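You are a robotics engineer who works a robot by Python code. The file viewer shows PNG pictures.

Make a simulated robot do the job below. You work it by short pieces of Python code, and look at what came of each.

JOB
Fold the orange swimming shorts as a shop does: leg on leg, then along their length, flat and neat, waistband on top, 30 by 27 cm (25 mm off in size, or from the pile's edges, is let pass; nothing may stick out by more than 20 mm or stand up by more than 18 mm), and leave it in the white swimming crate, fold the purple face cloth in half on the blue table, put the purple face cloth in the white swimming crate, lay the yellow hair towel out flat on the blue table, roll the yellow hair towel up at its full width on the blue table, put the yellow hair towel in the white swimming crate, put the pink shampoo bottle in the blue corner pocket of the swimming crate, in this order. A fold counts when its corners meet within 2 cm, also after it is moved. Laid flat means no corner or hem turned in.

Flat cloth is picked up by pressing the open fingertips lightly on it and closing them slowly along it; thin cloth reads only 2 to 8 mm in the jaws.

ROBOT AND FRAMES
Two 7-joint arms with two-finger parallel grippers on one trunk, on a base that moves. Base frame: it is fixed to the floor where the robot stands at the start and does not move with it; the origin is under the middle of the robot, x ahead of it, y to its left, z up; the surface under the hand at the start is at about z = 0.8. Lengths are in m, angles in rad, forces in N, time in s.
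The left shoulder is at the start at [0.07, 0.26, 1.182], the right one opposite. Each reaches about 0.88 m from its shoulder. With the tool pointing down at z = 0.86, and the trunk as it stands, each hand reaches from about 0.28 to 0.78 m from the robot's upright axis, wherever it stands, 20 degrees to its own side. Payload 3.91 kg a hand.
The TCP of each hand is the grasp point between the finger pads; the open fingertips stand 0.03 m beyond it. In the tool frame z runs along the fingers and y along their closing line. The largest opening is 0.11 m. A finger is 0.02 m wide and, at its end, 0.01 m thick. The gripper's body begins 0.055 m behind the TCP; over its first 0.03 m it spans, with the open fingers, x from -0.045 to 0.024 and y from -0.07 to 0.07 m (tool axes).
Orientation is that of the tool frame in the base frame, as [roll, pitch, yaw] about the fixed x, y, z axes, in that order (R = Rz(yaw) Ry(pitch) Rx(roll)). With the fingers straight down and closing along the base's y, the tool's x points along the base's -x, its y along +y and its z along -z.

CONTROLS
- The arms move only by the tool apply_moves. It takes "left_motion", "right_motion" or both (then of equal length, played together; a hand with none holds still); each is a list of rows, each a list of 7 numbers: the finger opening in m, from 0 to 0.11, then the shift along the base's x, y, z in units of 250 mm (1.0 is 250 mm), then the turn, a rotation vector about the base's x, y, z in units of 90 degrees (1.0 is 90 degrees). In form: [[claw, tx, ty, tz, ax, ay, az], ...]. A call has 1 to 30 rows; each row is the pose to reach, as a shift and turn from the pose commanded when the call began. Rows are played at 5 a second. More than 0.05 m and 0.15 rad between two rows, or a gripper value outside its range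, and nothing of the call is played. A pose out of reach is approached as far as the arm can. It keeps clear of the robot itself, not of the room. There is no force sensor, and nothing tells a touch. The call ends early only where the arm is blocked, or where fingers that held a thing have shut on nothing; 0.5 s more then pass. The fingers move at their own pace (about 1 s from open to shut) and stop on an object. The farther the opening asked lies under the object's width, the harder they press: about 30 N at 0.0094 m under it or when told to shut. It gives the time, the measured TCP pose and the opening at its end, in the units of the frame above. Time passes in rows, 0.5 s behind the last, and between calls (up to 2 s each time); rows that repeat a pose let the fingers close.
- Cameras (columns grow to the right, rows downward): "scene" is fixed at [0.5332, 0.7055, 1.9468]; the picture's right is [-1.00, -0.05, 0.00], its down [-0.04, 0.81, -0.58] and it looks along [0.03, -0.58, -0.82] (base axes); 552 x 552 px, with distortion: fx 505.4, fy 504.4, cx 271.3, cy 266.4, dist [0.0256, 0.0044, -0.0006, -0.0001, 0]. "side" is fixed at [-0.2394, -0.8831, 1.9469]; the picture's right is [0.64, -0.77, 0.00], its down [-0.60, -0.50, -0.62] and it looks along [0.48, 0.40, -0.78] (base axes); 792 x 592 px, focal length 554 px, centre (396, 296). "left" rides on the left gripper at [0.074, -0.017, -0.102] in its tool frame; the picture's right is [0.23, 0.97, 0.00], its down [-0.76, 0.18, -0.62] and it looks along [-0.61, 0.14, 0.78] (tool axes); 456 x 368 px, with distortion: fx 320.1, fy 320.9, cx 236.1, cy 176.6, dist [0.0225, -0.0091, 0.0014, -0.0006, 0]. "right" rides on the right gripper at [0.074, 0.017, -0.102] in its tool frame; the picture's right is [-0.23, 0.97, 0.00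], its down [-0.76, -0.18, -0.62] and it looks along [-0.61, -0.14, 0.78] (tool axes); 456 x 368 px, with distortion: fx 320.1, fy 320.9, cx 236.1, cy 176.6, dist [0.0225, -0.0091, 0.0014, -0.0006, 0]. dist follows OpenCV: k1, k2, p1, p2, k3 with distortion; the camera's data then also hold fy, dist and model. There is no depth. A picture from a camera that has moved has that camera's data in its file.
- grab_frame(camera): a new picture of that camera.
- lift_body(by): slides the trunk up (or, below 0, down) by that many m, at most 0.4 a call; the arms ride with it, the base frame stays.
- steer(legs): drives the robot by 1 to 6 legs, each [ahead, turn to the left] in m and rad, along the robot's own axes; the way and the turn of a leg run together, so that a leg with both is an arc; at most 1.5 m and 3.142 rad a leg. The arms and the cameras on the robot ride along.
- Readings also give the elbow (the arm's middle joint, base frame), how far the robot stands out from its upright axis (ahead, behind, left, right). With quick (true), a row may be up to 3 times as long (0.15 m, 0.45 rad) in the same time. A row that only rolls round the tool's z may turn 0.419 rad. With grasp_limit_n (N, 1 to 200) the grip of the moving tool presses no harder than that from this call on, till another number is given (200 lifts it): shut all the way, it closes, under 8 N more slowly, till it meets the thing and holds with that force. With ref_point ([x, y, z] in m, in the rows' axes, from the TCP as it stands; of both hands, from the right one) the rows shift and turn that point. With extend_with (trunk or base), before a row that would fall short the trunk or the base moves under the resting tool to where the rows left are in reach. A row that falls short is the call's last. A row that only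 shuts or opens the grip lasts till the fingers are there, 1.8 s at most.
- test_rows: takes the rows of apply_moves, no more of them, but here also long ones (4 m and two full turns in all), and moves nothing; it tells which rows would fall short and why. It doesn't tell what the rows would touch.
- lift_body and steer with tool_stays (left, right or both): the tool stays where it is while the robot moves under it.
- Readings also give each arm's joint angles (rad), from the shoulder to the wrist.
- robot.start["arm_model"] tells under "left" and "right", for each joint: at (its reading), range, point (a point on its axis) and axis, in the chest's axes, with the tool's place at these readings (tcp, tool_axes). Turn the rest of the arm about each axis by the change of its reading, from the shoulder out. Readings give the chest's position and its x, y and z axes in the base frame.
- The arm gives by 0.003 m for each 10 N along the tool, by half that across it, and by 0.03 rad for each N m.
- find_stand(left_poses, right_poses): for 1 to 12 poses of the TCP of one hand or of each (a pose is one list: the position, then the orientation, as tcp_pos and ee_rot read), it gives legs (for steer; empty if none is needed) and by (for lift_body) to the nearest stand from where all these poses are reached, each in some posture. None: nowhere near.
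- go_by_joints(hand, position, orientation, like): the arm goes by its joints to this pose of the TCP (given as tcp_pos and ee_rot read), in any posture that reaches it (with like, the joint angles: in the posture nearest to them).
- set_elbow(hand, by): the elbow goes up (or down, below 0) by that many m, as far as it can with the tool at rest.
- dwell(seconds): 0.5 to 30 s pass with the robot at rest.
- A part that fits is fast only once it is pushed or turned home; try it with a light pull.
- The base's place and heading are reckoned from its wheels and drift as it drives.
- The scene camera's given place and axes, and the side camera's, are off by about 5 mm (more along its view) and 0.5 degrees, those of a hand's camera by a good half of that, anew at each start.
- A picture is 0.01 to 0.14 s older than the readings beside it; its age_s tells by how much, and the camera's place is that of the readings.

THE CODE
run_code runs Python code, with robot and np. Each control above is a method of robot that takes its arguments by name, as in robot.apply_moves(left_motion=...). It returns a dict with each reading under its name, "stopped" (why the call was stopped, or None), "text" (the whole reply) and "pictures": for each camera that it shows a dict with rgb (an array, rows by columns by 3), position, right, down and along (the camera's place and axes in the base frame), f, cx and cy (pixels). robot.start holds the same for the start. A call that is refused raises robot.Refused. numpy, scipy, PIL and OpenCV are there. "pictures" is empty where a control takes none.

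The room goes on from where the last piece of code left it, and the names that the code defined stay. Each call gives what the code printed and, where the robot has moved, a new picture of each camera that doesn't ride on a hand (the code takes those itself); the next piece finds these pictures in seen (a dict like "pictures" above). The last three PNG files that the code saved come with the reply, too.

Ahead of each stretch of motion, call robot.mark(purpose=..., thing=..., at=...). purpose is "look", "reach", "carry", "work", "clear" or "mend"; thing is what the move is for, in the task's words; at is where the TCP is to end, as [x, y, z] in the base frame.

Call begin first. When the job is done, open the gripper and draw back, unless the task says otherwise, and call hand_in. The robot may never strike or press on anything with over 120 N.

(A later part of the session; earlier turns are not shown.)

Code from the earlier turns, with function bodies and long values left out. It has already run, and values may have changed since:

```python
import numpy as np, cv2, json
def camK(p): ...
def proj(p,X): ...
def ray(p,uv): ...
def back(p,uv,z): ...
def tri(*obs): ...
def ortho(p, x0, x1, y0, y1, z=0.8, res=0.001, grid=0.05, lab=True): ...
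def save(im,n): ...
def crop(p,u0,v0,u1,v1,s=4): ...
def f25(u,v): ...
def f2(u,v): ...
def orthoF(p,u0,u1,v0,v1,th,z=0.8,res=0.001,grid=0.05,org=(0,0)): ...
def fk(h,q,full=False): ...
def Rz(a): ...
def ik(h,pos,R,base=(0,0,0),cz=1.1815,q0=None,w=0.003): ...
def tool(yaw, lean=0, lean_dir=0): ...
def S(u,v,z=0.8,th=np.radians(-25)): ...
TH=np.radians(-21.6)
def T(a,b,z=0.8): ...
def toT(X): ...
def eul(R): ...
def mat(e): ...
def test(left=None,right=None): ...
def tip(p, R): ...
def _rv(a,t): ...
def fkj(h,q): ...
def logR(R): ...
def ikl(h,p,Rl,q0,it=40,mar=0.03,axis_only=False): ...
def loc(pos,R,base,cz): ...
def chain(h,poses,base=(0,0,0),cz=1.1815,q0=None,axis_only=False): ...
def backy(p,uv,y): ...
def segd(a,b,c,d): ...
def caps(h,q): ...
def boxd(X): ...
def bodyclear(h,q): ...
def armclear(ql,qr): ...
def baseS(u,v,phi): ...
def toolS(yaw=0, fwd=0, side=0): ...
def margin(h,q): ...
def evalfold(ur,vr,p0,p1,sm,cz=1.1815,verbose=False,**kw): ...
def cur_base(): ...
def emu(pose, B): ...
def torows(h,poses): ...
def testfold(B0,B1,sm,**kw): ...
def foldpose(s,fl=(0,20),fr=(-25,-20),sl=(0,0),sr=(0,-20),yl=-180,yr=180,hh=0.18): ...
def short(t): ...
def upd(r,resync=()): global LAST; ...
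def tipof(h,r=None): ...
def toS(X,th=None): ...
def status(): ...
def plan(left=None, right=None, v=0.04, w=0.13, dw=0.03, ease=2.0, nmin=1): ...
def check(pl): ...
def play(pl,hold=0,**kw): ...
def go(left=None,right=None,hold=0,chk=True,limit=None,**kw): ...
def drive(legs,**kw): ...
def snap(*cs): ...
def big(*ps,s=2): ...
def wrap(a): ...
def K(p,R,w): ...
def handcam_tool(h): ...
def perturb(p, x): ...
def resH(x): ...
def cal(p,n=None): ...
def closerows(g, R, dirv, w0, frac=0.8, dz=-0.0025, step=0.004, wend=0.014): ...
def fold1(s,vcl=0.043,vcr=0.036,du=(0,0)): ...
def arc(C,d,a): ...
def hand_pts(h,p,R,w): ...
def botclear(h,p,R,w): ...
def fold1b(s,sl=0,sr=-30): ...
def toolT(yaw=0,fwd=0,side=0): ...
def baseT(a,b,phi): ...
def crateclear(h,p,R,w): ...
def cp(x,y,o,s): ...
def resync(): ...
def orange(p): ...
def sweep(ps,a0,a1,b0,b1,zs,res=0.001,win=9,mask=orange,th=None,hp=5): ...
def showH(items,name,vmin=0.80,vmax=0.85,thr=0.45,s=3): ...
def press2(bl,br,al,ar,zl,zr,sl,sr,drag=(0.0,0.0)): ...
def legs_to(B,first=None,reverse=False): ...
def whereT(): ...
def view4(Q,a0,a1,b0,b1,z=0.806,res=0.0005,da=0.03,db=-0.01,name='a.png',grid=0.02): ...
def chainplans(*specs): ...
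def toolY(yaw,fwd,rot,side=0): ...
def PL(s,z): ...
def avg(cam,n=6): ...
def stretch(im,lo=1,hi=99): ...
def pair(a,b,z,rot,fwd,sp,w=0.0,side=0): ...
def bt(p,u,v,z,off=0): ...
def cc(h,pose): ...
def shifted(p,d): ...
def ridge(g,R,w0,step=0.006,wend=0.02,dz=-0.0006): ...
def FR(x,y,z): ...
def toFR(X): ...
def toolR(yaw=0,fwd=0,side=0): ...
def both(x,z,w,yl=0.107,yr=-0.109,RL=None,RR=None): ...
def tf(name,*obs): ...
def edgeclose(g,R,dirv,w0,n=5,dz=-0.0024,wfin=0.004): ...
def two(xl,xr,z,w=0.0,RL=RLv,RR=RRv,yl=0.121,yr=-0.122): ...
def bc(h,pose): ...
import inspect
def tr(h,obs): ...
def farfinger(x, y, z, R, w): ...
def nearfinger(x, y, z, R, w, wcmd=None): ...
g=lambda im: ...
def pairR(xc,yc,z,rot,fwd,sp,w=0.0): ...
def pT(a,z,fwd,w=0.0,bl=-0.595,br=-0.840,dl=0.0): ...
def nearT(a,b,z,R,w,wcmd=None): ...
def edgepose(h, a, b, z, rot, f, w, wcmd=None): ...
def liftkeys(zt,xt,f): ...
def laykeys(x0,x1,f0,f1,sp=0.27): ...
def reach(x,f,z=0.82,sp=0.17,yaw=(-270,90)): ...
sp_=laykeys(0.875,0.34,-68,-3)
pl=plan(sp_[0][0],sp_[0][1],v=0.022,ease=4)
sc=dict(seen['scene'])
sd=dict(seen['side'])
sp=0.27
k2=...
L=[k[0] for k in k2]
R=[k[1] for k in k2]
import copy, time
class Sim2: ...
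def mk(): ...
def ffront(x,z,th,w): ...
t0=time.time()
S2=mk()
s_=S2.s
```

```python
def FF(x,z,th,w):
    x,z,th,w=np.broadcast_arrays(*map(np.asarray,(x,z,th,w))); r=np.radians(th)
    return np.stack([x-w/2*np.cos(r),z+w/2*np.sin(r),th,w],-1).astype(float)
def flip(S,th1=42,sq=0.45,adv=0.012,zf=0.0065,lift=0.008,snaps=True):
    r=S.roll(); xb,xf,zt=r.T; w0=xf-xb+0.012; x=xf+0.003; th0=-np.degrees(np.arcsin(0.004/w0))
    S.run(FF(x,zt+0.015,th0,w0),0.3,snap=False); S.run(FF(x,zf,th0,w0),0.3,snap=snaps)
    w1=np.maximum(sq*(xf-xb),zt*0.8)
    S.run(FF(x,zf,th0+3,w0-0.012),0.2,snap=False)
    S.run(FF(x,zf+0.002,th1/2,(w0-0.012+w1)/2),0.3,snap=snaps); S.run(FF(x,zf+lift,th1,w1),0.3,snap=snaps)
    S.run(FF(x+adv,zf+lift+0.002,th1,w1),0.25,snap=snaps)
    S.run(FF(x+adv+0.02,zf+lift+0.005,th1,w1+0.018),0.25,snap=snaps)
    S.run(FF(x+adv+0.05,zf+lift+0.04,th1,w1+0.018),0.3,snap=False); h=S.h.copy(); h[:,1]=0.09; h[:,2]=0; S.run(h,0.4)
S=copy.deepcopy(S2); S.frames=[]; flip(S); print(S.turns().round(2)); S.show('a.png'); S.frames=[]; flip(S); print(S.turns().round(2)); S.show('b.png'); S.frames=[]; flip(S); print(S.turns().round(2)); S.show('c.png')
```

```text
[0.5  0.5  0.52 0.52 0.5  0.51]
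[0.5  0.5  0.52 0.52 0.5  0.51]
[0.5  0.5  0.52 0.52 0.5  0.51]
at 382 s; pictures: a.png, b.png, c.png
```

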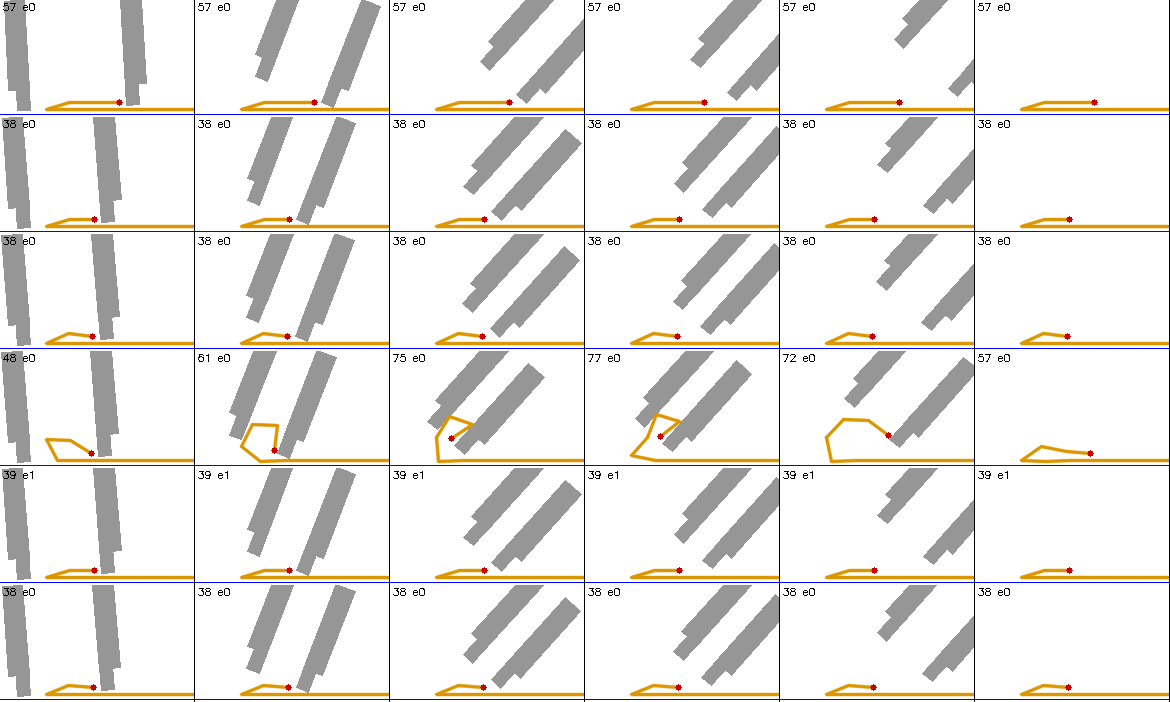

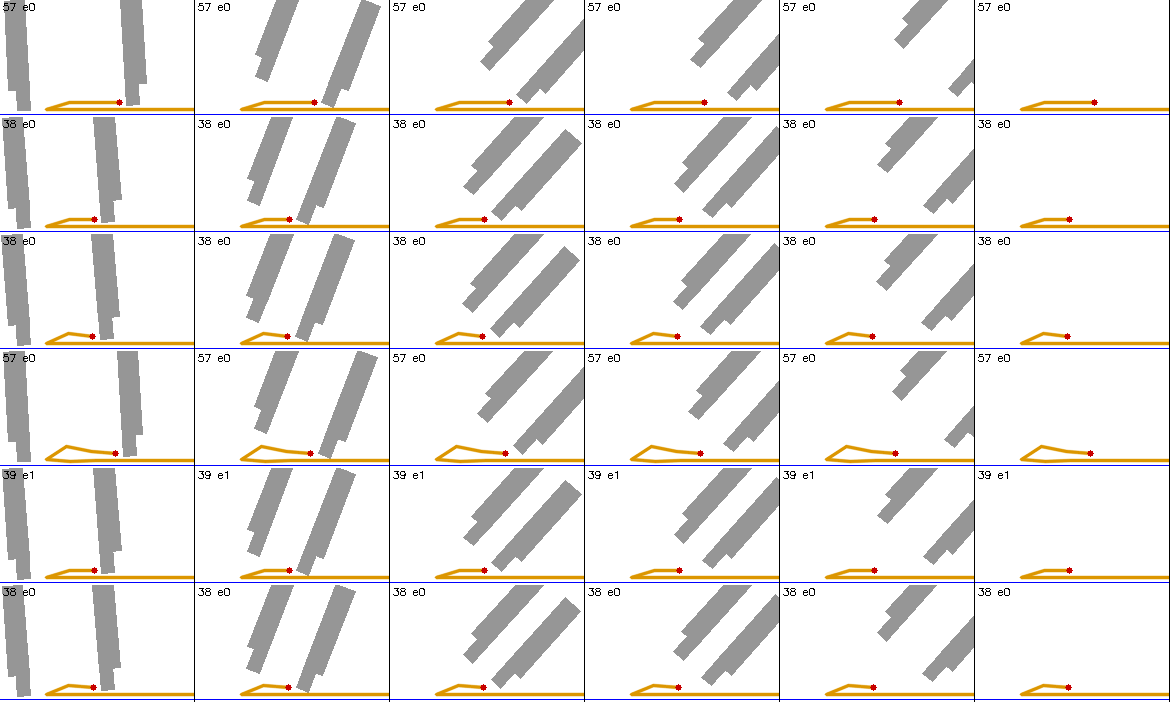

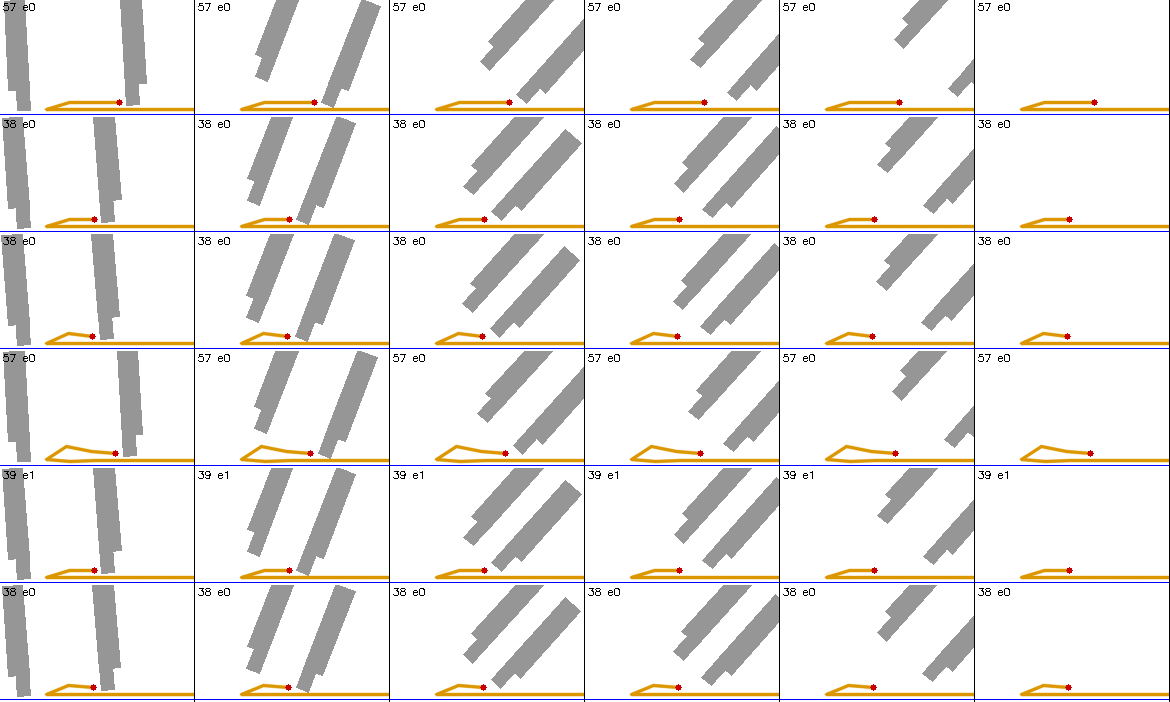

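```python
def mk(c=(0.014,0.016,0.018,0.022,0.016,0.02)): return Sim2(c=list(c),mcc=[0.9,0.9,0.9,0.9,0.6,1.2],mct=[0.5,0.5,0.5,0.5,0.4,0.7],mf=[1.0,1.0,1.0,1.0,0.7,1.3],thf=[0.15,0.15,0.15,0.15,0.05,0.3])
def flip1(S,xe=0.095):
    s_=S.s; S.p[:,0]=s_+1j*(s_+0.003); S.h[:]=[s_,0.007,0,0.012]; S.run([s_,0.007,0,0.005],0.2,snap=False)
    S.run([0.04,0.04,15,0.005],0.4,snap=False); S.run([0.072,0.034,35,0.005],0.4,snap=False); S.run([xe,0.018,45,0.005],0.4)
    S.run([xe+0.002,0.022,45,0.016],0.2,snap=False); S.run([xe+0.027,0.05,35,0.016],0.4,snap=False); S.run([xe+0.03,0.07,0,0.03],0.5)
S2=mk(); flip1(S2); print(S2.roll().round(3))
def gather(S,w1=0.014,off=0.003,zf=0.0055):
    r=S.roll(); xb,xf,zt=r.T; w0=xf-xb+0.010; x=xf+off; tz=lambda w:-np.degrees(np.arcsin(np.minimum(0.25,(zf-0.0015)/(w+0.005))))
    S.run(FF(x,zt+0.015,tz(w0),w0),0.3,snap=False); S.run(FF(x,zf,tz(w0),w0),0.3)
    for k in (0.33,0.66,1): w=w0+(w1-w0)*k; S.run(FF(x,zf,tz(w),w),0.25)
    return x
S=copy.deepcopy(S2); S.frames=[]; x=gather(S)
S.run(FF(x+0.012,0.02,20,0.014),0.3); S.run(FF(x+0.03,0.012,42,0.014),0.3); S.run(FF(x+0.05,0.016,42,0.035),0.3); S.run(FF(x+0.08,0.06,42,0.035),0.5)
S.show('a.png'); print(S.turns().round(2))
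S=copy.deepcopy(S2); S.frames=[]; x=gather(S,0.010,-0.022,0.0105)
S.run(FF(x+0.022,0.04,20,0.010),0.3); S.run(FF(x+0.06,0.022,42,0.010),0.3); S.run(FF(x+0.075,0.022,42,0.03),0.3); S.run(FF(x+0.11,0.07,42,0.035),0.5)
S.show('b.png'); print(S.turns().round(2))
```

```text
[[0.055 0.116 0.011]
 [0.055 0.115 0.014]
 [0.055 0.113 0.016]
 [0.055 0.105 0.022]
 [0.056 0.117 0.013]
 [0.054 0.111 0.019]]
[1.   0.5  0.51 0.55 0.5  0.54]
[0.5  0.52 1.   1.   0.5  1.  ]
at 382 s; pictures: a.png, b.png
```

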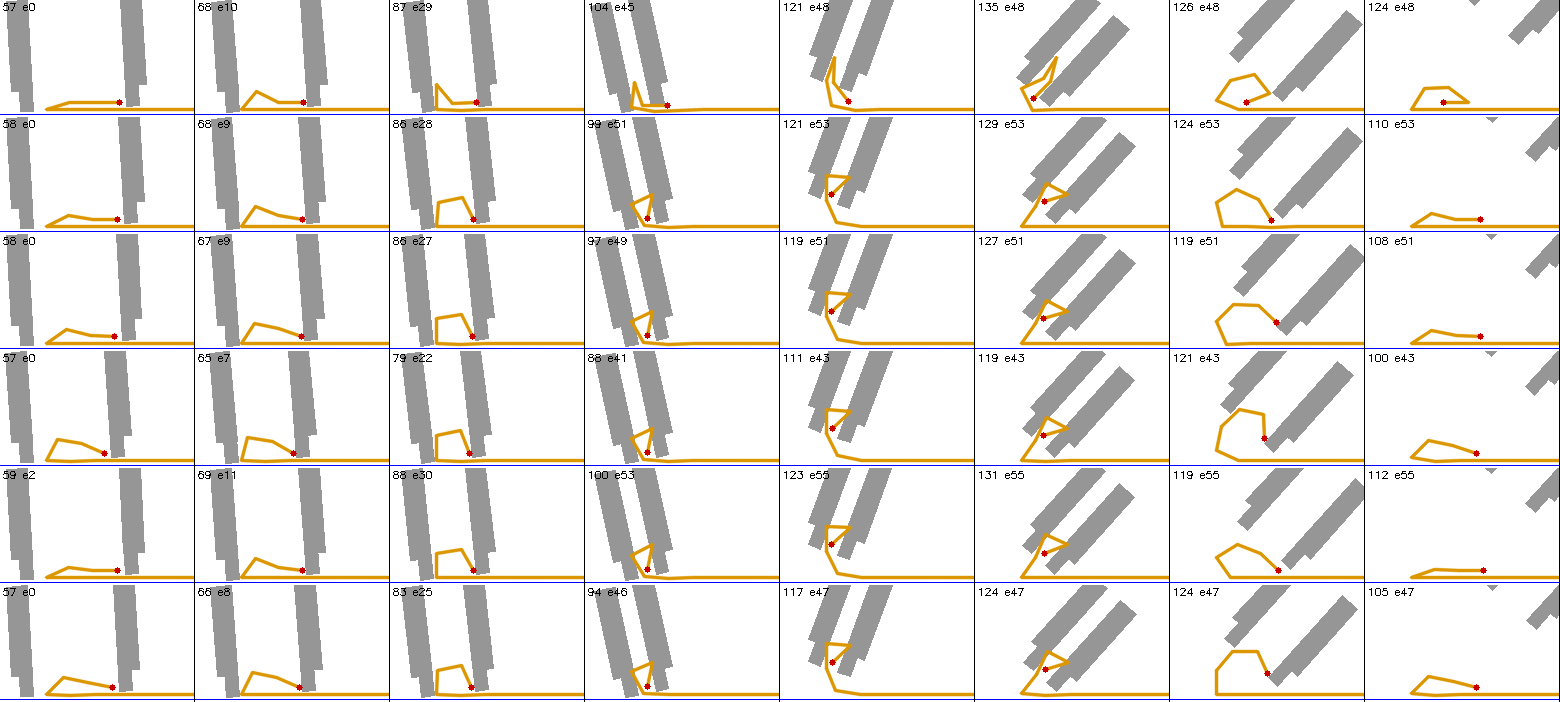

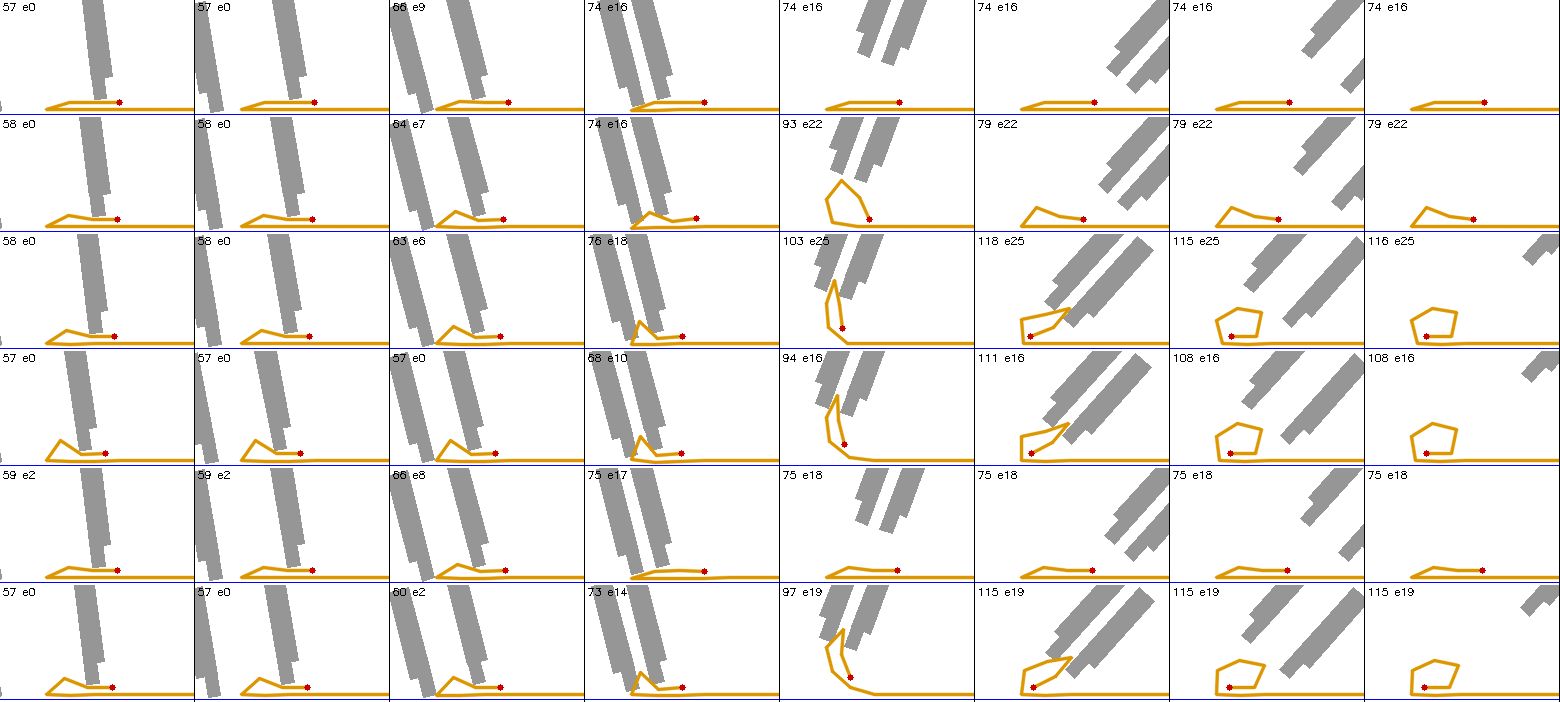

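```python
def flip2(S,bite=0.03,zf=0.0075,w1=0.008,up=0.035,adv=0.06,zend=0.02,snaps=True):
    xb,xf,zt=S.roll().T; x=xb+bite; w0=bite+0.010; tz=lambda w:-np.degrees(np.arcsin(np.minimum(0.2,(zf-0.001)/(w+0.005))))
    S.run(FF(x,zt+0.012,tz(w0),w0),0.3,snap=False); S.run(FF(x,zf,tz(w0),w0),0.3,snap=snaps)
    for k in (0.5,1): w=w0+(w1-w0)*k; S.run(FF(x,zf,tz(w),w),0.3,snap=snaps)
    S.run(FF(x+0.018,up,15,w1),0.3,snap=snaps); S.run(FF(x+adv,zend,40,w1),0.4,snap=snaps); S.run(FF(x+adv+0.014,zend,40,0.03),0.3,snap=snaps); S.run(FF(x+adv+0.04,0.07,30,0.035),0.6)
S3=copy.deepcopy(S2); S3.frames=[]; flip2(S3); S3.show('a.png'); print('core',S3.turns().round(2),S3.roll()[:,2].round(3))
def geom(S):
    xb,xf,zt=S.roll().T; return (xb+xf)/2,zt,(xf-xb)
def plate(S,lean=-68,press=0.005,stroke=0.045,snaps=True):
    S.mode='X'; xc,zt,wd=geom(S); ph=np.radians(90+lean); t=np.exp(-1j*ph); nrm=1j*t; R=zt/2
    C=xc+1j*R+np.maximum(0,wd/2-R)*0.3
    def pose(C,s,gap): P=C+nrm*(R+0.01+gap)+t*s; return np.stack([P.real,P.imag,0*xc+lean,0*xc],-1)
    S.h=pose(C,0.004,0.03); S.run(pose(C,0.004,-press),0.3,snap=snaps)
    S.run(pose(C+stroke*0.5,0.004+stroke*0.5,-press+0.001),0.4,snap=snaps); S.run(pose(C+stroke,0.004+stroke,-press+0.002),0.4,snap=snaps); S.run(pose(C+stroke,0.004+stroke,0.03),0.4)
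S=copy.deepcopy(S3); S.frames=[]
for k in range(7): plate(S,snaps=k in (0,)); print('plate',S.turns().round(2),(S.roll()[:,0]*1000).round())
S.show('b.png')
def tipstroke(S,press=0.005,a0=-30,a1=50,lean=-20,snaps=True):
    S.mode='Y'; xc,zt,wd=geom(S); R=zt/2
    def pose(a,gap): r=np.radians(a); P=xc+R*(r-np.radians(a0))+1j*R+(R+gap)*(np.sin(r)+1j*np.cos(r)); return np.stack([P.real,P.imag,0*xc+lean,0*xc],-1)
    S.h=pose(a0,0.03); S.run(pose(a0,-press),0.3,snap=snaps)
    for k in (1,2,3,4): S.run(pose(a0+(a1-a0)*k/4,-press),0.2,snap=snaps and k%2==0)
    S.run(pose(a1,0.03),0.4)
S=copy.deepcopy(S3); S.frames=[]
for k in range(7): tipstroke(S,snaps=k in (0,)); print('tip',S.turns().round(2),(S.roll()[:,0]*1000).round())
S.show('c.png')
```

```text
core [0.5 0.5 1.  1.  0.5 1. ] [0.011 0.012 0.032 0.034 0.012 0.033]
plate [0.46 0.46 1.01 1.02 0.47 1.  ] [151. 149. 121. 125. 150. 120.]
plate [0.43 0.47 1.02 1.   0.47 1.  ] [230. 232. 156. 145. 173. 139.]
plate [0.42 0.47 1.02 1.   0.47 1.01] [272. 300. 192. 168. 193. 159.]
plate [0.5  0.47 1.01 1.   0.47 1.01] [316. 375. 230. 190. 228. 191.]
plate [0.48 0.47 1.01 1.   0.47 1.  ] [361. 449. 259. 213. 246. 220.]
plate [0.48 0.47 1.02 1.01 0.47 1.  ] [404. 523. 294. 246. 277. 245.]
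plate [0.5  0.47 1.01 1.37 0.47 1.  ] [444. 596. 333. 283. 296. 271.]
tip [0.5  0.5  1.   1.01 0.5  1.  ] [ 73.  77. 108. 119.  78. 105.]
tip [0.5 0.5 1.  1.  0.5 1. ] [ 87.  95. 108. 128.  97. 105.]
tip [0.5  0.5  1.16 1.03 0.5  1.  ] [100. 113. 131. 136. 116. 105.]
tip [0.5 0.5 1.  1.  0.5 1. ] [114. 131. 118. 147. 134. 105.]
tip [0.5 0.5 1.  1.  0.5 1. ] [128. 149. 128. 150. 153. 105.]
tip [0.5 0.5 1.  1.  0.5 1. ] [142. 168. 141. 150. 171. 105.]
tip [0.5 0.5 1.  1.  0.5 1. ] [155. 186. 147. 150. 190. 105.]
at 382 s; pictures: a.png, b.png, c.png
```

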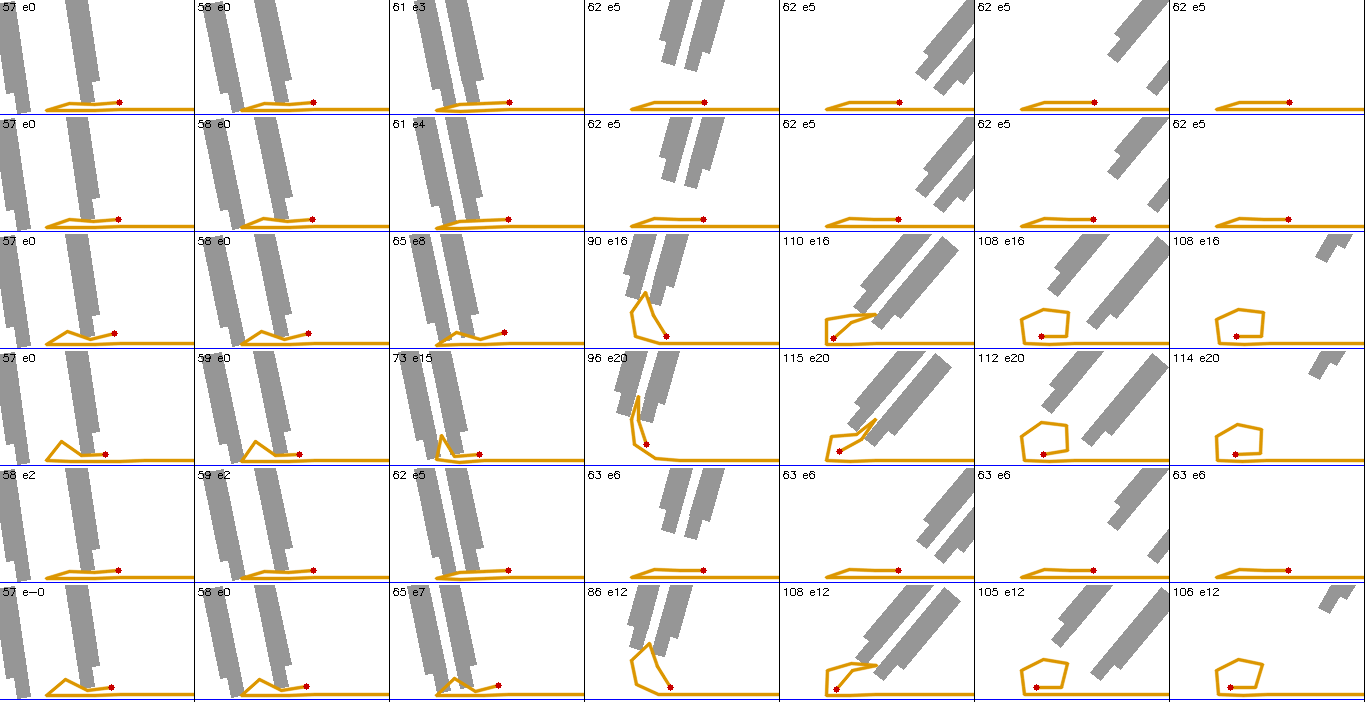

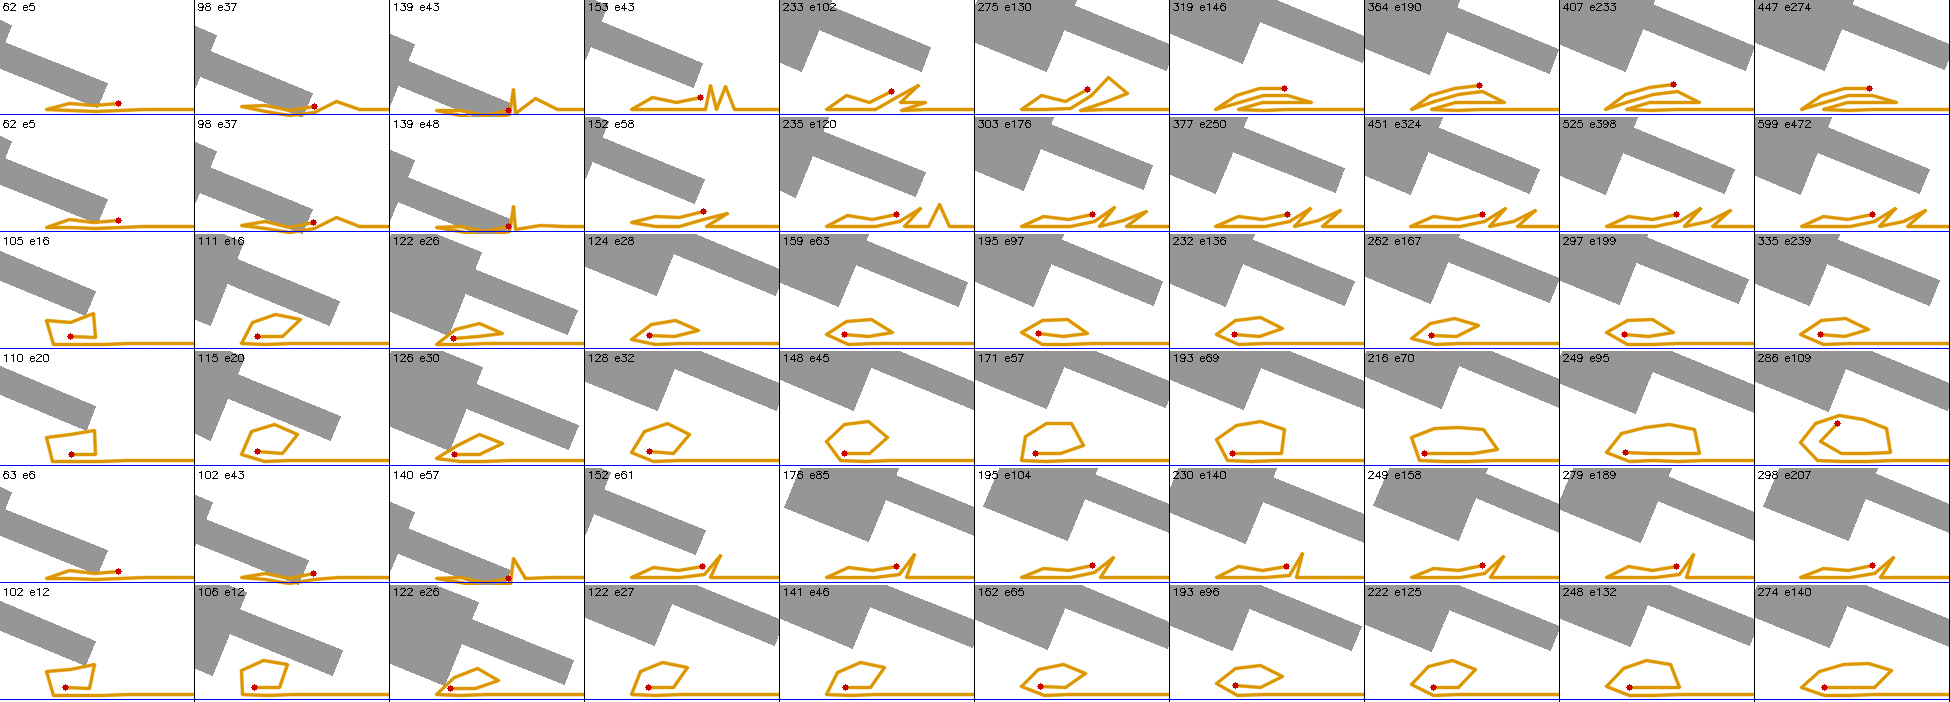

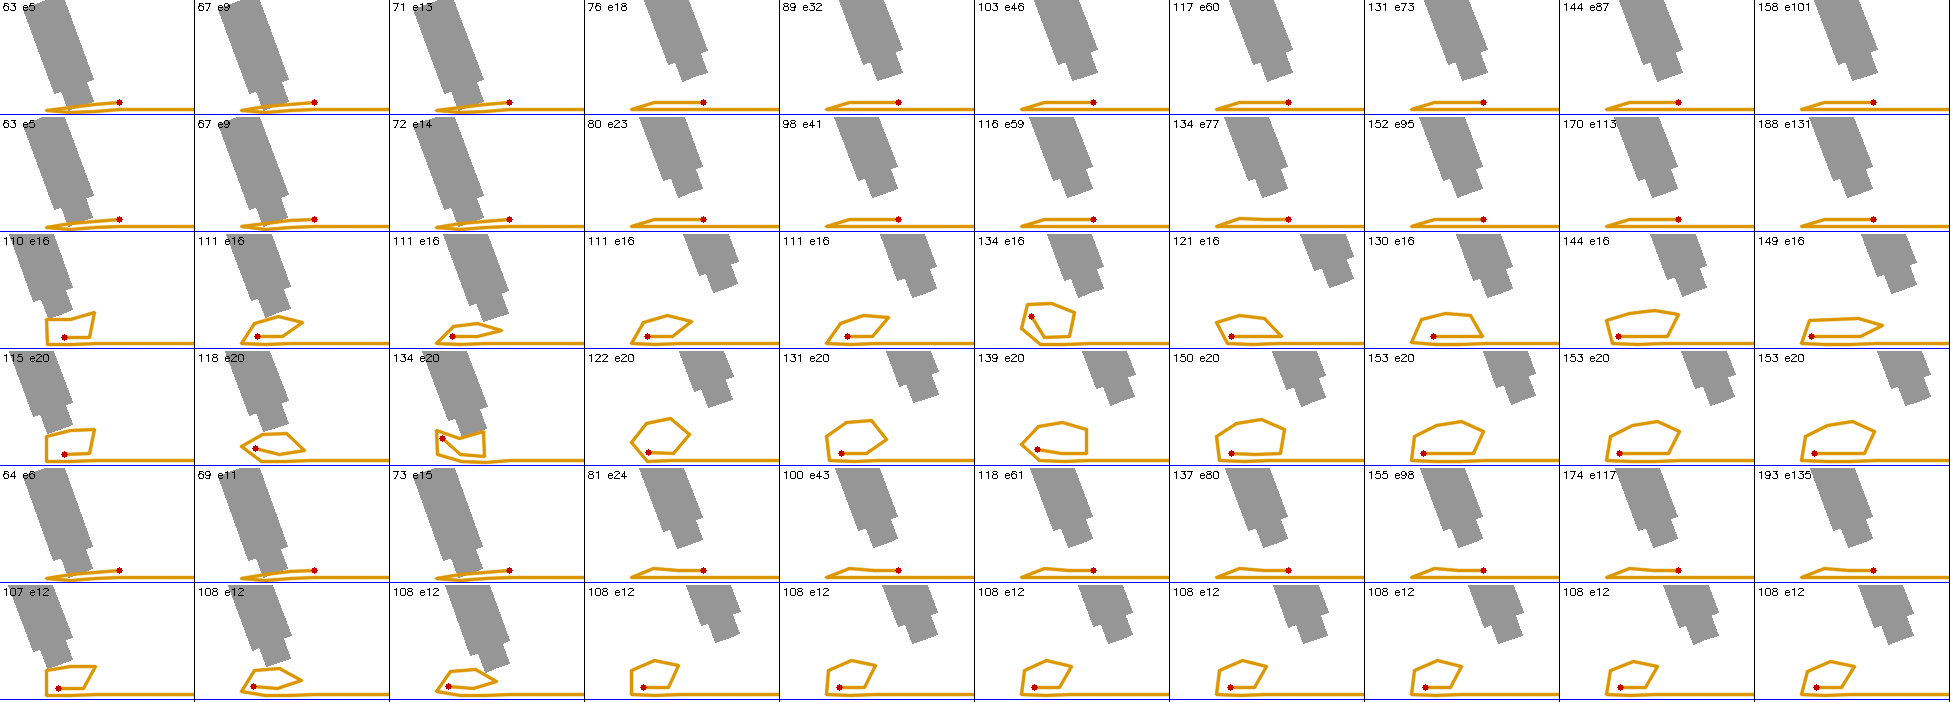

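```python
src=inspect.getsource(Sim2)
src=src.replace("h=h0+(h1-h0)*(it+1)/n; p,v=s.p,s.v;","h=h0+(h1-h0)*(it+1)/n; s.wa=np.where(s.Fq>s.Fmax*1.2,s.wa+0.03*dt,np.where((s.Fq>s.Fmax)&(h[:,3]<s.wa),s.wa,s.wa+np.clip(h[:,3]-s.wa,-0.15*dt,0.15*dt))); s.zo=np.maximum(0,s.zo+np.where(s.Fz>s.Fzm,0.1*dt,np.where(s.Fz<0.7*s.Fzm,-0.05*dt,0))); h[:,3]=s.wa; h[:,1]+=s.zo; p,v=s.p,s.v;")
src=src.replace("cb0,nb0,_=s.boxes(h0);","cb0,nb0,_=s.boxes(s.act());")
src=src.replace("xo=s.xf[b_,k_,m_]; s.xf[:]=0","xo=s.xf[b_,k_,m_]; s.xf[:]=0; s.Fq=s.Fq*0.9; s.Fz=s.Fz*0.9")
src=src.replace("G=np.zeros(q.shape,complex); np.add.at(G,(b_,k_),nn*(Nn-1j*kf*x)); F+=G@s.M","fv=nn*(Nn-1j*kf*x); gk=b_*q.shape[1]+k_; F+=(np.bincount(gk,fv.real,q.size)+1j*np.bincount(gk,fv.imag,q.size)).reshape(q.shape)@s.M; s.Fz-=0.1*np.bincount(b_,fv.imag,B); s.Fq+=0.05*np.bincount(b_,(fv*nb[b_,0].conj()).real*np.where(m_%2,1,-1),B)")
src=src.replace("s.frames.append((s.p.copy(),s.boxes(s.h)))","s.frames.append((s.p.copy(),s.boxes(s.act())))")
src=src.replace("s.mode='Y';","s.mode='Y'; s.wa=np.full(B,0.012); s.zo=np.zeros(B); s.Fq=np.zeros(B); s.Fz=np.zeros(B); s.Fmax=1100; s.Fzm=900;")
src=src.replace("    def turns(s):","    def act(s):\n        h=s.h.copy(); h[:,3]=s.wa; h[:,1]+=s.zo; return h\n    def pick(s,idx):\n        o=copy.copy(s); o.frames=[]; o.B=len(idx)\n        for k in ('kb','mcc','mct','mf','thf','p','v','pl','xt','xc','xf','h','wa','zo','Fq','Fz'): setattr(o,k,getattr(s,k)[idx].copy())\n        return o\n    def turns(s):")
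exec(src.replace('class Sim2','class Sim3'))
def mk(c=(0.015,0.017,0.019,0.022,0.017,0.02)): return Sim3(c=list(c),mcc=[0.9,0.9,0.9,0.9,0.7,1.2],mct=[0.5,0.5,0.5,0.5,0.4,0.7],mf=[1.0,1.0,1.2,1.0,0.9,1.3],thf=[0.15,0.15,0.15,0.15,0.05,0.3])
S2=mk(); flip1(S2)
def gflip(S,P,snaps=False):
    # P: beta, zf frac, rear height, share of closing done by the front finger, apex dx, apex z, end dx, end z, end lean, release dx
    xb,xf,zt=S.roll().T; W=np.clip(xf-xb,0.03,0.1); be,zfr,zr,sh,dx1,z1,dx2,z2,th2,dxr=np.array(P).T
    x=xb+be*W; zf=0.003+zfr*zt; zr=np.minimum(zr,zf); run=be*W+0.008; th0=-np.minimum(38,np.degrees(np.arctan2(zf-zr,run))); w0=np.hypot(run,zf-zr)
    S.run(FF(x,zt+0.03,th0,w0),0.3,snap=False); S.run(FF(x,zf,th0,w0),0.3,snap=snaps)
    we=np.minimum(w0*0.8,0.004+0.006*np.maximum(1,S.turns()*1.5))
    c0=FF(x,zf,th0,w0); c1=FF(x,zf,th0,we); c=c1+(c0-c1)*(2*sh)[...,None]*np.array([1,1,0,0]) if np.ndim(sh) else c1+(c0-c1)*2*sh*np.array([1,1,0,0])
    S.run(c,0.4,snap=False); c=c.copy(); c[:,3]=0; S.run(c,0.12,snap=snaps)
    A=lambda x,z,th,w:np.stack(np.broadcast_arrays(x,z,th,w),-1).astype(float)
    S.run(A(xb+dx1*W,z1*W,(th0+th2)/2,0),0.35,snap=snaps); S.run(A(xb+dx2*W,z2*W,th2,0),0.35,snap=snaps)
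    wo=S.wa+0.022; S.run(A(xb+dx2*W+dxr,z2*W+0.007,th2,wo),0.25,snap=snaps); r=np.radians(th2)
    S.run(A(xb+dx2*W+dxr+0.05*np.sin(r),z2*W+0.06,th2,wo),0.3,snap=False); S.run(S.h+[0,0.02,0,0],0.35)
def score(S,t0):
    r=S.roll(); W=r[:,1]-r[:,0]; dt_=S.turns()-t0
    return np.minimum(dt_,0.6)*2-np.maximum(0,W-0.04)*12
LO=np.array([0.3,0,0.001,0,0.6,0.4,1.1,0.2,10,0]); HI=np.array([1.05,1,0.012,0.5,1.4,1.1,2.2,0.8,40,0.025])
def cem(S0,mu,sd,iters,n=20,tmax=80):
    t1=time.time(); B=S0.B
    for it in range(iters):
        P=np.clip(mu+sd*np.random.randn(n,len(mu)),LO,HI); P[0]=mu; S=S0.pick(np.tile(np.arange(B),n)); t0=S.turns()
        Pn=np.repeat(P,B,0); Pn[:,0]+=0.04*np.random.randn(len(Pn)); gflip(S,Pn); sc=np.nan_to_num(score(S,t0),nan=-2).reshape(n,B); m=sc.mean(1); e=np.argsort(-m)[:5]
        print(it,'mu %.2f best'%m[0],m[e].round(2),'%.0fs'%(time.time()-t1)); mu=P[e].mean(0); sd=0.6*sd+0.45*P[e].std(0)
        if time.time()-t1>tmax: break
    return mu,sd
mu2,sd2=cem(S2,np.array([0.55,0.2,0.001,0.1,0.9,0.65,1.6,0.35,38,0.012]),(HI-LO)*0.2,2,tmax=40); print(list(mu2.round(4)))
```

```text
Traceback (most recent call last):
  File "code148", line 1, in <module>
    src=inspect.getsource(Sim2)
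TypeError: <class 'Sim2'> is a built-in class
at 382 s; pictures: none, as the robot has not moved
```

```python
class Sim3(Sim2):
    def __init__(s,*a,**k):
        Sim2.__init__(s,*a,**k); B=s.B; s.wa=np.full(B,0.012); s.zo=np.zeros(B); s.Fq=np.zeros(B); s.Fz=np.zeros(B); s.Fmax=1100; s.Fzm=900
    def act(s):
        h=s.h.copy(); h[:,3]=s.wa; h[:,1]+=s.zo; return h
    def pick(s,idx):
        o=copy.copy(s); o.frames=[]; o.B=len(idx)
        for k in ('kb','mcc','mct','mf','thf','p','v','pl','xt','xc','xf','h','wa','zo','Fq','Fz'): setattr(o,k,getattr(s,k)[idx].copy())
        return o
    def run(s,h1,Tt,dt=4e-4,snap=True):
        h1=np.broadcast_to(np.array(h1,float),s.h.shape).copy(); h0=s.h.copy(); n=int(Tt/dt); kc=6e5; cb0,nb0,_=s.boxes(s.act()); B,N=s.B,s.N
        SI=np.minimum(np.arange(len(s.M))//4,N-2); ST=np.arange(len(s.M))/4-SI
        for it in range(n):
            h=h0+(h1-h0)*(it+1)/n
            s.wa=np.where(s.Fq>s.Fmax*1.3,s.wa+0.03*dt,np.where((s.Fq>s.Fmax)&(h[:,3]<s.wa),s.wa,s.wa+np.clip(h[:,3]-s.wa,-0.15*dt,0.25*dt)))
            s.zo=np.maximum(0,s.zo+np.where(s.Fz>s.Fzm,0.1*dt,np.where(s.Fz<0.7*s.Fzm,-0.05*dt,0))); h[:,3]=s.wa; h[:,1]+=s.zo
            p,v=s.p,s.v; F=-9.81j-3*v
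            e=p[:,1:]-p[:,:-1]; l=np.abs(e); u=e/l; dv=(v[:,1:]-v[:,:-1])*u.conj(); f=(2e6*(l-s.s)+150*dv.real)*u
            th=np.angle(u[:,1:]*u[:,:-1].conj()); s.pl=np.clip(s.pl,th-s.thf,th+s.thf)
            om=dv.imag/l; Mo=s.kb*(2*th-s.pl+0.01*(om[:,1:]-om[:,:-1]))
            tq=np.zeros((B,N-1)); tq[:,1:]+=Mo; tq[:,:-1]-=Mo; f=f+tq/l*1j*u
            F[:,:-1]+=f; F[:,1:]-=f
            Nn=np.maximum(0,kc*(s.d/2-p.imag)-200*v.imag*(p.imag<s.d/2)); lim=s.mct*Nn/kc; s.xt=np.clip(s.xt+v.real*dt,-lim,lim); F+=1j*Nn-kc*s.xt
            pf,vf=p.ravel(),v.ravel(); cb,nb,he=s.boxes(h)
            if it%25==0:
                D=np.abs(p[:,:,None]-0.5*(p[:,None,1:]+p[:,None,:-1])); cb_,ci,cj=np.nonzero((D<s.s*0.6+s.d+0.004)&s.mask)
                keep=s.xc[cb_,ci,cj]; s.xc[:]=0; s.xc[cb_,ci,cj]=keep; mu=s.mcc[cb_,0,0]; gi=cb_*N+ci; gj=cb_*N+cj
                q=p[:,SI]*(1-ST)+p[:,SI+1]*ST; z=(q[:,:,None]-cb[:,None,:])*nb.conj()[:,None,:]
                b_,k_,m_=np.nonzero((np.abs(z.real)-he[:,0]<0.008)&(np.abs(z.imag)-he[:,1]<0.008))
                keep=s.xf[b_,k_,m_]; s.xf[:]=0; s.xf[b_,k_,m_]=keep; fi=b_*N+SI[k_]; ft=ST[k_]; hx,hz=he[m_,0]-0.0015,he[m_,1]-0.0015; mf=s.mf[b_,0,0]; sg=np.where(m_%2,1,-1)
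            idx=[];val=[]
            if len(gi):
                a=pf[gj]; ee=pf[gj+1]-a; t=np.clip(((pf[gi]-a)/ee).real,0,1); r=pf[gi]-a-t*ee; ds=np.abs(r)+1e-9; nn=r/ds
                vr=(vf[gi]-vf[gj]*(1-t)-vf[gj+1]*t)*nn.conj(); Nn=np.maximum(0,0.5*kc*(s.d-ds)-80*vr.real)*(ds<s.d); lim=mu*Nn/(0.5*kc)
                x=np.clip(s.xc[cb_,ci,cj]+vr.imag*dt,-lim,lim); s.xc[cb_,ci,cj]=x; ff=nn*(Nn-0.5j*kc*x); idx+=[gi,gj,gj+1]; val+=[ff,-ff*(1-t),-ff*t]
            s.Fq=s.Fq*0.9; s.Fz=s.Fz*0.9
            if len(b_):
                nq=nb[b_,0]; zz=(pf[fi]*(1-ft)+pf[fi+1]*ft-cb[b_,m_])*nq.conj(); a1=np.abs(zz.real)-hx; a2=np.abs(zz.imag)-hz; o=np.maximum(a1,0)+1j*np.maximum(a2,0); ao=np.abs(o)
                ds=ao+np.minimum(np.maximum(a1,a2),0)-0.0015; o=np.where(ao==0,np.where(a1>a2,1,1j),o/(ao+1e-12)); nn=(o.real*np.sign(zz.real)+1j*o.imag*np.sign(zz.imag))*nq
                vb=((cb[b_,m_]+zz*nq)-(cb0[b_,m_]+zz*nb0[b_,0]))/dt; vr=(vf[fi]*(1-ft)+vf[fi+1]*ft-vb)*nn.conj(); kf=kc/4
                Nn=np.maximum(0,kf*(s.d/2-ds)-40*vr.real)*(ds<s.d/2); lim=mf*Nn/kf; x=np.clip(s.xf[b_,k_,m_]+vr.imag*dt,-lim,lim); s.xf[b_,k_,m_]=x
                fv=nn*(Nn-1j*kf*x); idx+=[fi,fi+1]; val+=[fv*(1-ft),fv*ft]; s.Fz-=0.1*np.bincount(b_,fv.imag,B); s.Fq+=0.05*np.bincount(b_,(fv*nq.conj()).real*sg,B)
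            if idx:
                idx=np.concatenate(idx); val=np.concatenate(val); F+=(np.bincount(idx,val.real,B*N)+1j*np.bincount(idx,val.imag,B*N)).reshape(B,N)
            cb0,nb0=cb,nb; s.v=v+F*dt; s.p=p+s.v*dt
        s.h=h1
        if snap: s.frames.append((s.p.copy(),s.boxes(s.act())))
def mk(c=(0.015,0.017,0.019,0.022,0.017,0.02)): return Sim3(c=list(c),mcc=[0.9,0.9,0.9,0.9,0.7,1.2],mct=[0.5,0.5,0.5,0.5,0.4,0.7],mf=[1.0,1.0,1.2,1.0,0.9,1.3],thf=[0.15,0.15,0.15,0.15,0.05,0.3])
S2=mk(); flip1(S2); print(S2.roll().round(3))
AA=lambda x,z,th,w:np.stack(np.broadcast_arrays(x,z,th,w),-1).astype(float)
def gflip(S,P,snaps=False):
    # P: beta, zf frac, rear height, share of closing done by the front finger, apex dx, apex z, end dx, end z, end lean, release dx
    xb,xf,zt=S.roll().T; W=np.clip(xf-xb,0.03,0.1); be,zfr,zr,sh,dx1,z1,dx2,z2,th2,dxr=np.broadcast_to(np.array(P),(S.B,10)).T
    x=xb+be*W; zf=0.003+zfr*zt; zr=np.minimum(zr,zf); run=be*W+0.008; th0=-np.minimum(38,np.degrees(np.arctan2(zf-zr,run))); w0=np.hypot(run,zf-zr)
    S.run(FF(x,zt+0.03,th0,w0),0.3,snap=False); S.run(FF(x,zf,th0,w0),0.3,snap=snaps)
    we=np.minimum(w0*0.8,0.002+0.006*np.maximum(1,S.turns()*1.5))
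    c0=FF(x,zf,th0,w0); c1=FF(x,zf,th0,we); c=c1+(c0-c1)*(2*sh)[:,None]*np.array([1,1,0,0])
    S.run(c,0.4,snap=False); c=c.copy(); c[:,3]=0; S.run(c,0.12,snap=snaps)
    S.run(AA(xb+dx1*W,z1*W,(th0+th2)/2,0),0.35,snap=snaps); S.run(AA(xb+dx2*W,z2*W,th2,0),0.35,snap=snaps)
    wo=S.wa+0.022; S.run(AA(xb+dx2*W+dxr,z2*W+0.007,th2,wo),0.25,snap=snaps); r=np.radians(th2)
    S.run(AA(xb+dx2*W+dxr+0.05*np.sin(r),z2*W+0.06,th2,wo),0.3,snap=False); S.run(S.h+[0,0.02,0,0],0.35)
def score(S,t0):
    r=S.roll(); W=r[:,1]-r[:,0]; dt_=S.turns()-t0
    return np.minimum(dt_,0.6)*2-np.maximum(0,W-0.04)*12
LO=np.array([0.3,0,0.001,0,0.6,0.4,1.1,0.2,10,0]); HI=np.array([1.05,1,0.012,0.5,1.4,1.1,2.2,0.8,40,0.025])
def cem(S0,mu,sd,iters,n=20,tmax=80):
    t1=time.time(); B=S0.B
    for it in range(iters):
        P=np.clip(mu+sd*np.random.randn(n,len(mu)),LO,HI); P[0]=mu; S=S0.pick(np.tile(np.arange(B),n)); t0=S.turns()
        Pn=np.repeat(P,B,0); Pn[:,0]+=0.04*np.random.randn(len(Pn)); gflip(S,Pn); sc=np.nan_to_num(score(S,t0),nan=-2).reshape(n,B); m=sc.mean(1); e=np.argsort(-m)[:5]
        print(it,'mu %.2f best'%m[0],m[e].round(2),'%.0fs'%(time.time()-t1)); mu=P[e].mean(0); sd=0.6*sd+0.45*P[e].std(0)
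        if time.time()-t1>tmax: break
    return mu,sd
mu2,sd2=cem(S2,np.array([0.55,0.2,0.001,0.1,0.9,0.65,1.6,0.35,38,0.012]),(HI-LO)*0.2,7,tmax=45); print([round(float(x),4) for x in mu2])
S3=S2.pick(np.arange(6)); gflip(S3,mu2,True); S3.show(); print(S3.turns().round(2))
```

```text
[[0.055 0.116 0.012]
 [0.055 0.114 0.015]
 [0.055 0.111 0.019]
 [0.055 0.105 0.022]
 [0.056 0.115 0.016]
 [0.054 0.111 0.019]]
0 mu 0.31 best [0.5  0.45 0.37 0.32 0.32] 3s
1 mu 0.51 best [0.7  0.67 0.51 0.51 0.31] 7s
2 mu 0.49 best [0.7  0.63 0.5  0.49 0.49] 10s
3 mu 0.31 best [0.91 0.83 0.71 0.68 0.66] 13s
4 mu 0.67 best [0.91 0.87 0.86 0.86 0.75] 17s
5 mu 0.82 best [0.9  0.83 0.82 0.82 0.77] 21s
6 mu 0.80 best [0.91 0.89 0.88 0.87 0.86] 24s
[0.8528, 0.4025, 0.0018, 0.3322, 1.06, 0.8265, 1.5597, 0.269, 29.2952, 0.0026]
[1. 1. 1. 1. 1. 1.]
at 382 s; pictures: a.png
```

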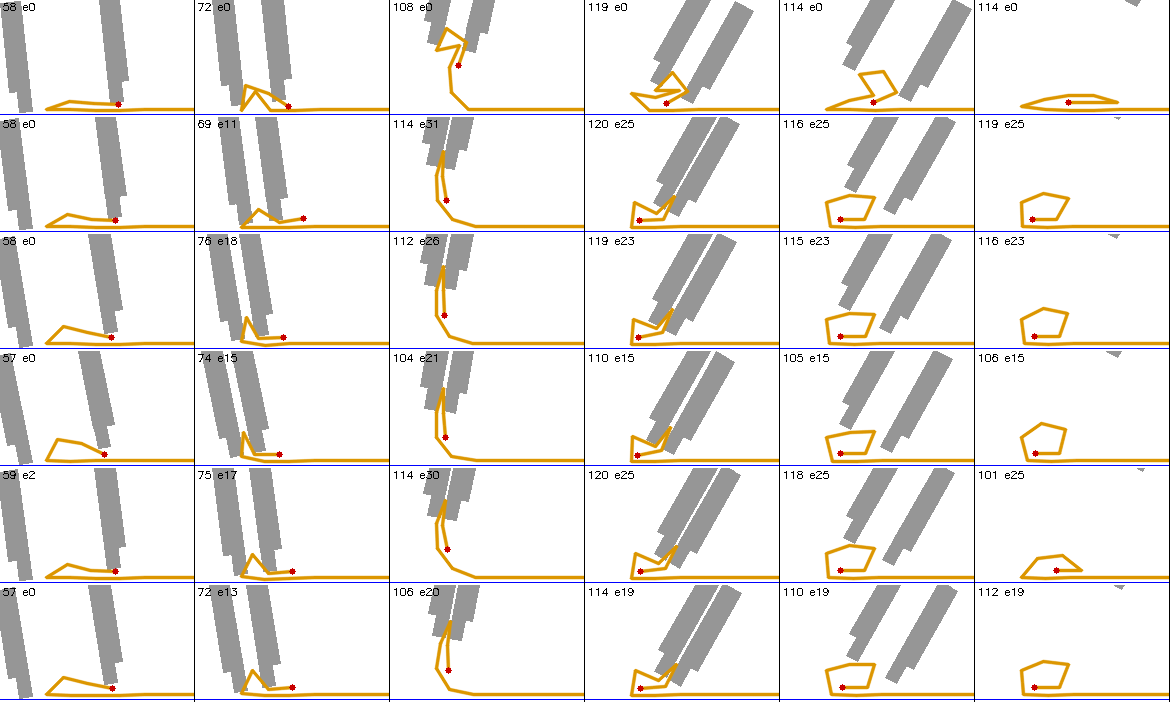

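```python
S3=S3.pick(np.array([1,1,2,3,4,5])); S3.mf[0]=0.8; S3.kb[0]*=0.7
ST=[S3]; MU=[]; mu=mu2.copy()
import io,contextlib
t00=time.time()
for st in range(3):
    with contextlib.redirect_stdout(io.StringIO()) as b: mu,sd=cem(ST[-1],mu,(HI-LO)*0.22,6,n=24,tmax=28)
    S=ST[-1].pick(np.arange(6)); gflip(S,mu,True); S.show('abc'[st]+'.png'); ST.append(S); MU.append(mu.copy()); r=S.roll()
    print(b.getvalue().split('\n')[-2],[round(float(x),4) for x in mu]); print(S.turns().round(2),'W',(r[:,1]-r[:,0]).round(3),'H',r[:,2].round(3),'left',(S.p[:,-1].real-r[:,0]).round(3),time.time()-t00)
```

```text
5 mu 0.14 best [0.67 0.62 0.57 0.57 0.43] 28s [0.6729, 0.3047, 0.0019, 0.3503, 0.8706, 0.9192, 1.8232, 0.2399, 36.5097, 0.012]
[1.43 1.44 1.   1.   1.   1.54] W [0.055 0.051 0.041 0.047 0.054 0.048] H [0.027 0.03  0.034 0.037 0.028 0.038] left [0.449 0.447 0.478 0.476 0.464 0.434] 29.294225454330444
5 mu 0.24 best [0.52 0.32 0.25 0.24 0.24] 30s [0.503, 0.3826, 0.0021, 0.405, 0.836, 0.8674, 1.9746, 0.3317, 25.5933, 0.0185]
[1.98 1.98 1.   1.03 1.   1.88] W [0.061 0.054 0.069 0.069 0.08  0.054] H [0.032 0.034 0.025 0.035 0.017 0.039] left [0.4   0.399 0.458 0.437 0.438 0.395] 61.093676805496216
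4 mu -0.06 best [0.34 0.33 0.32 0.24 0.18] 29s [0.7126, 0.6038, 0.0016, 0.3154, 0.6462, 0.7606, 1.9234, 0.2502, 29.3348, 0.02]
[2.26 2.35 1.55 1.   1.5  1.84] W [0.077 0.066 0.076 0.077 0.107 0.054] H [0.049 0.044 0.03  0.037 0.026 0.045] left [0.32  0.328 0.391 0.406 0.364 0.379] 91.48887968063354
at 382 s; pictures: a.png, b.png, c.png
```

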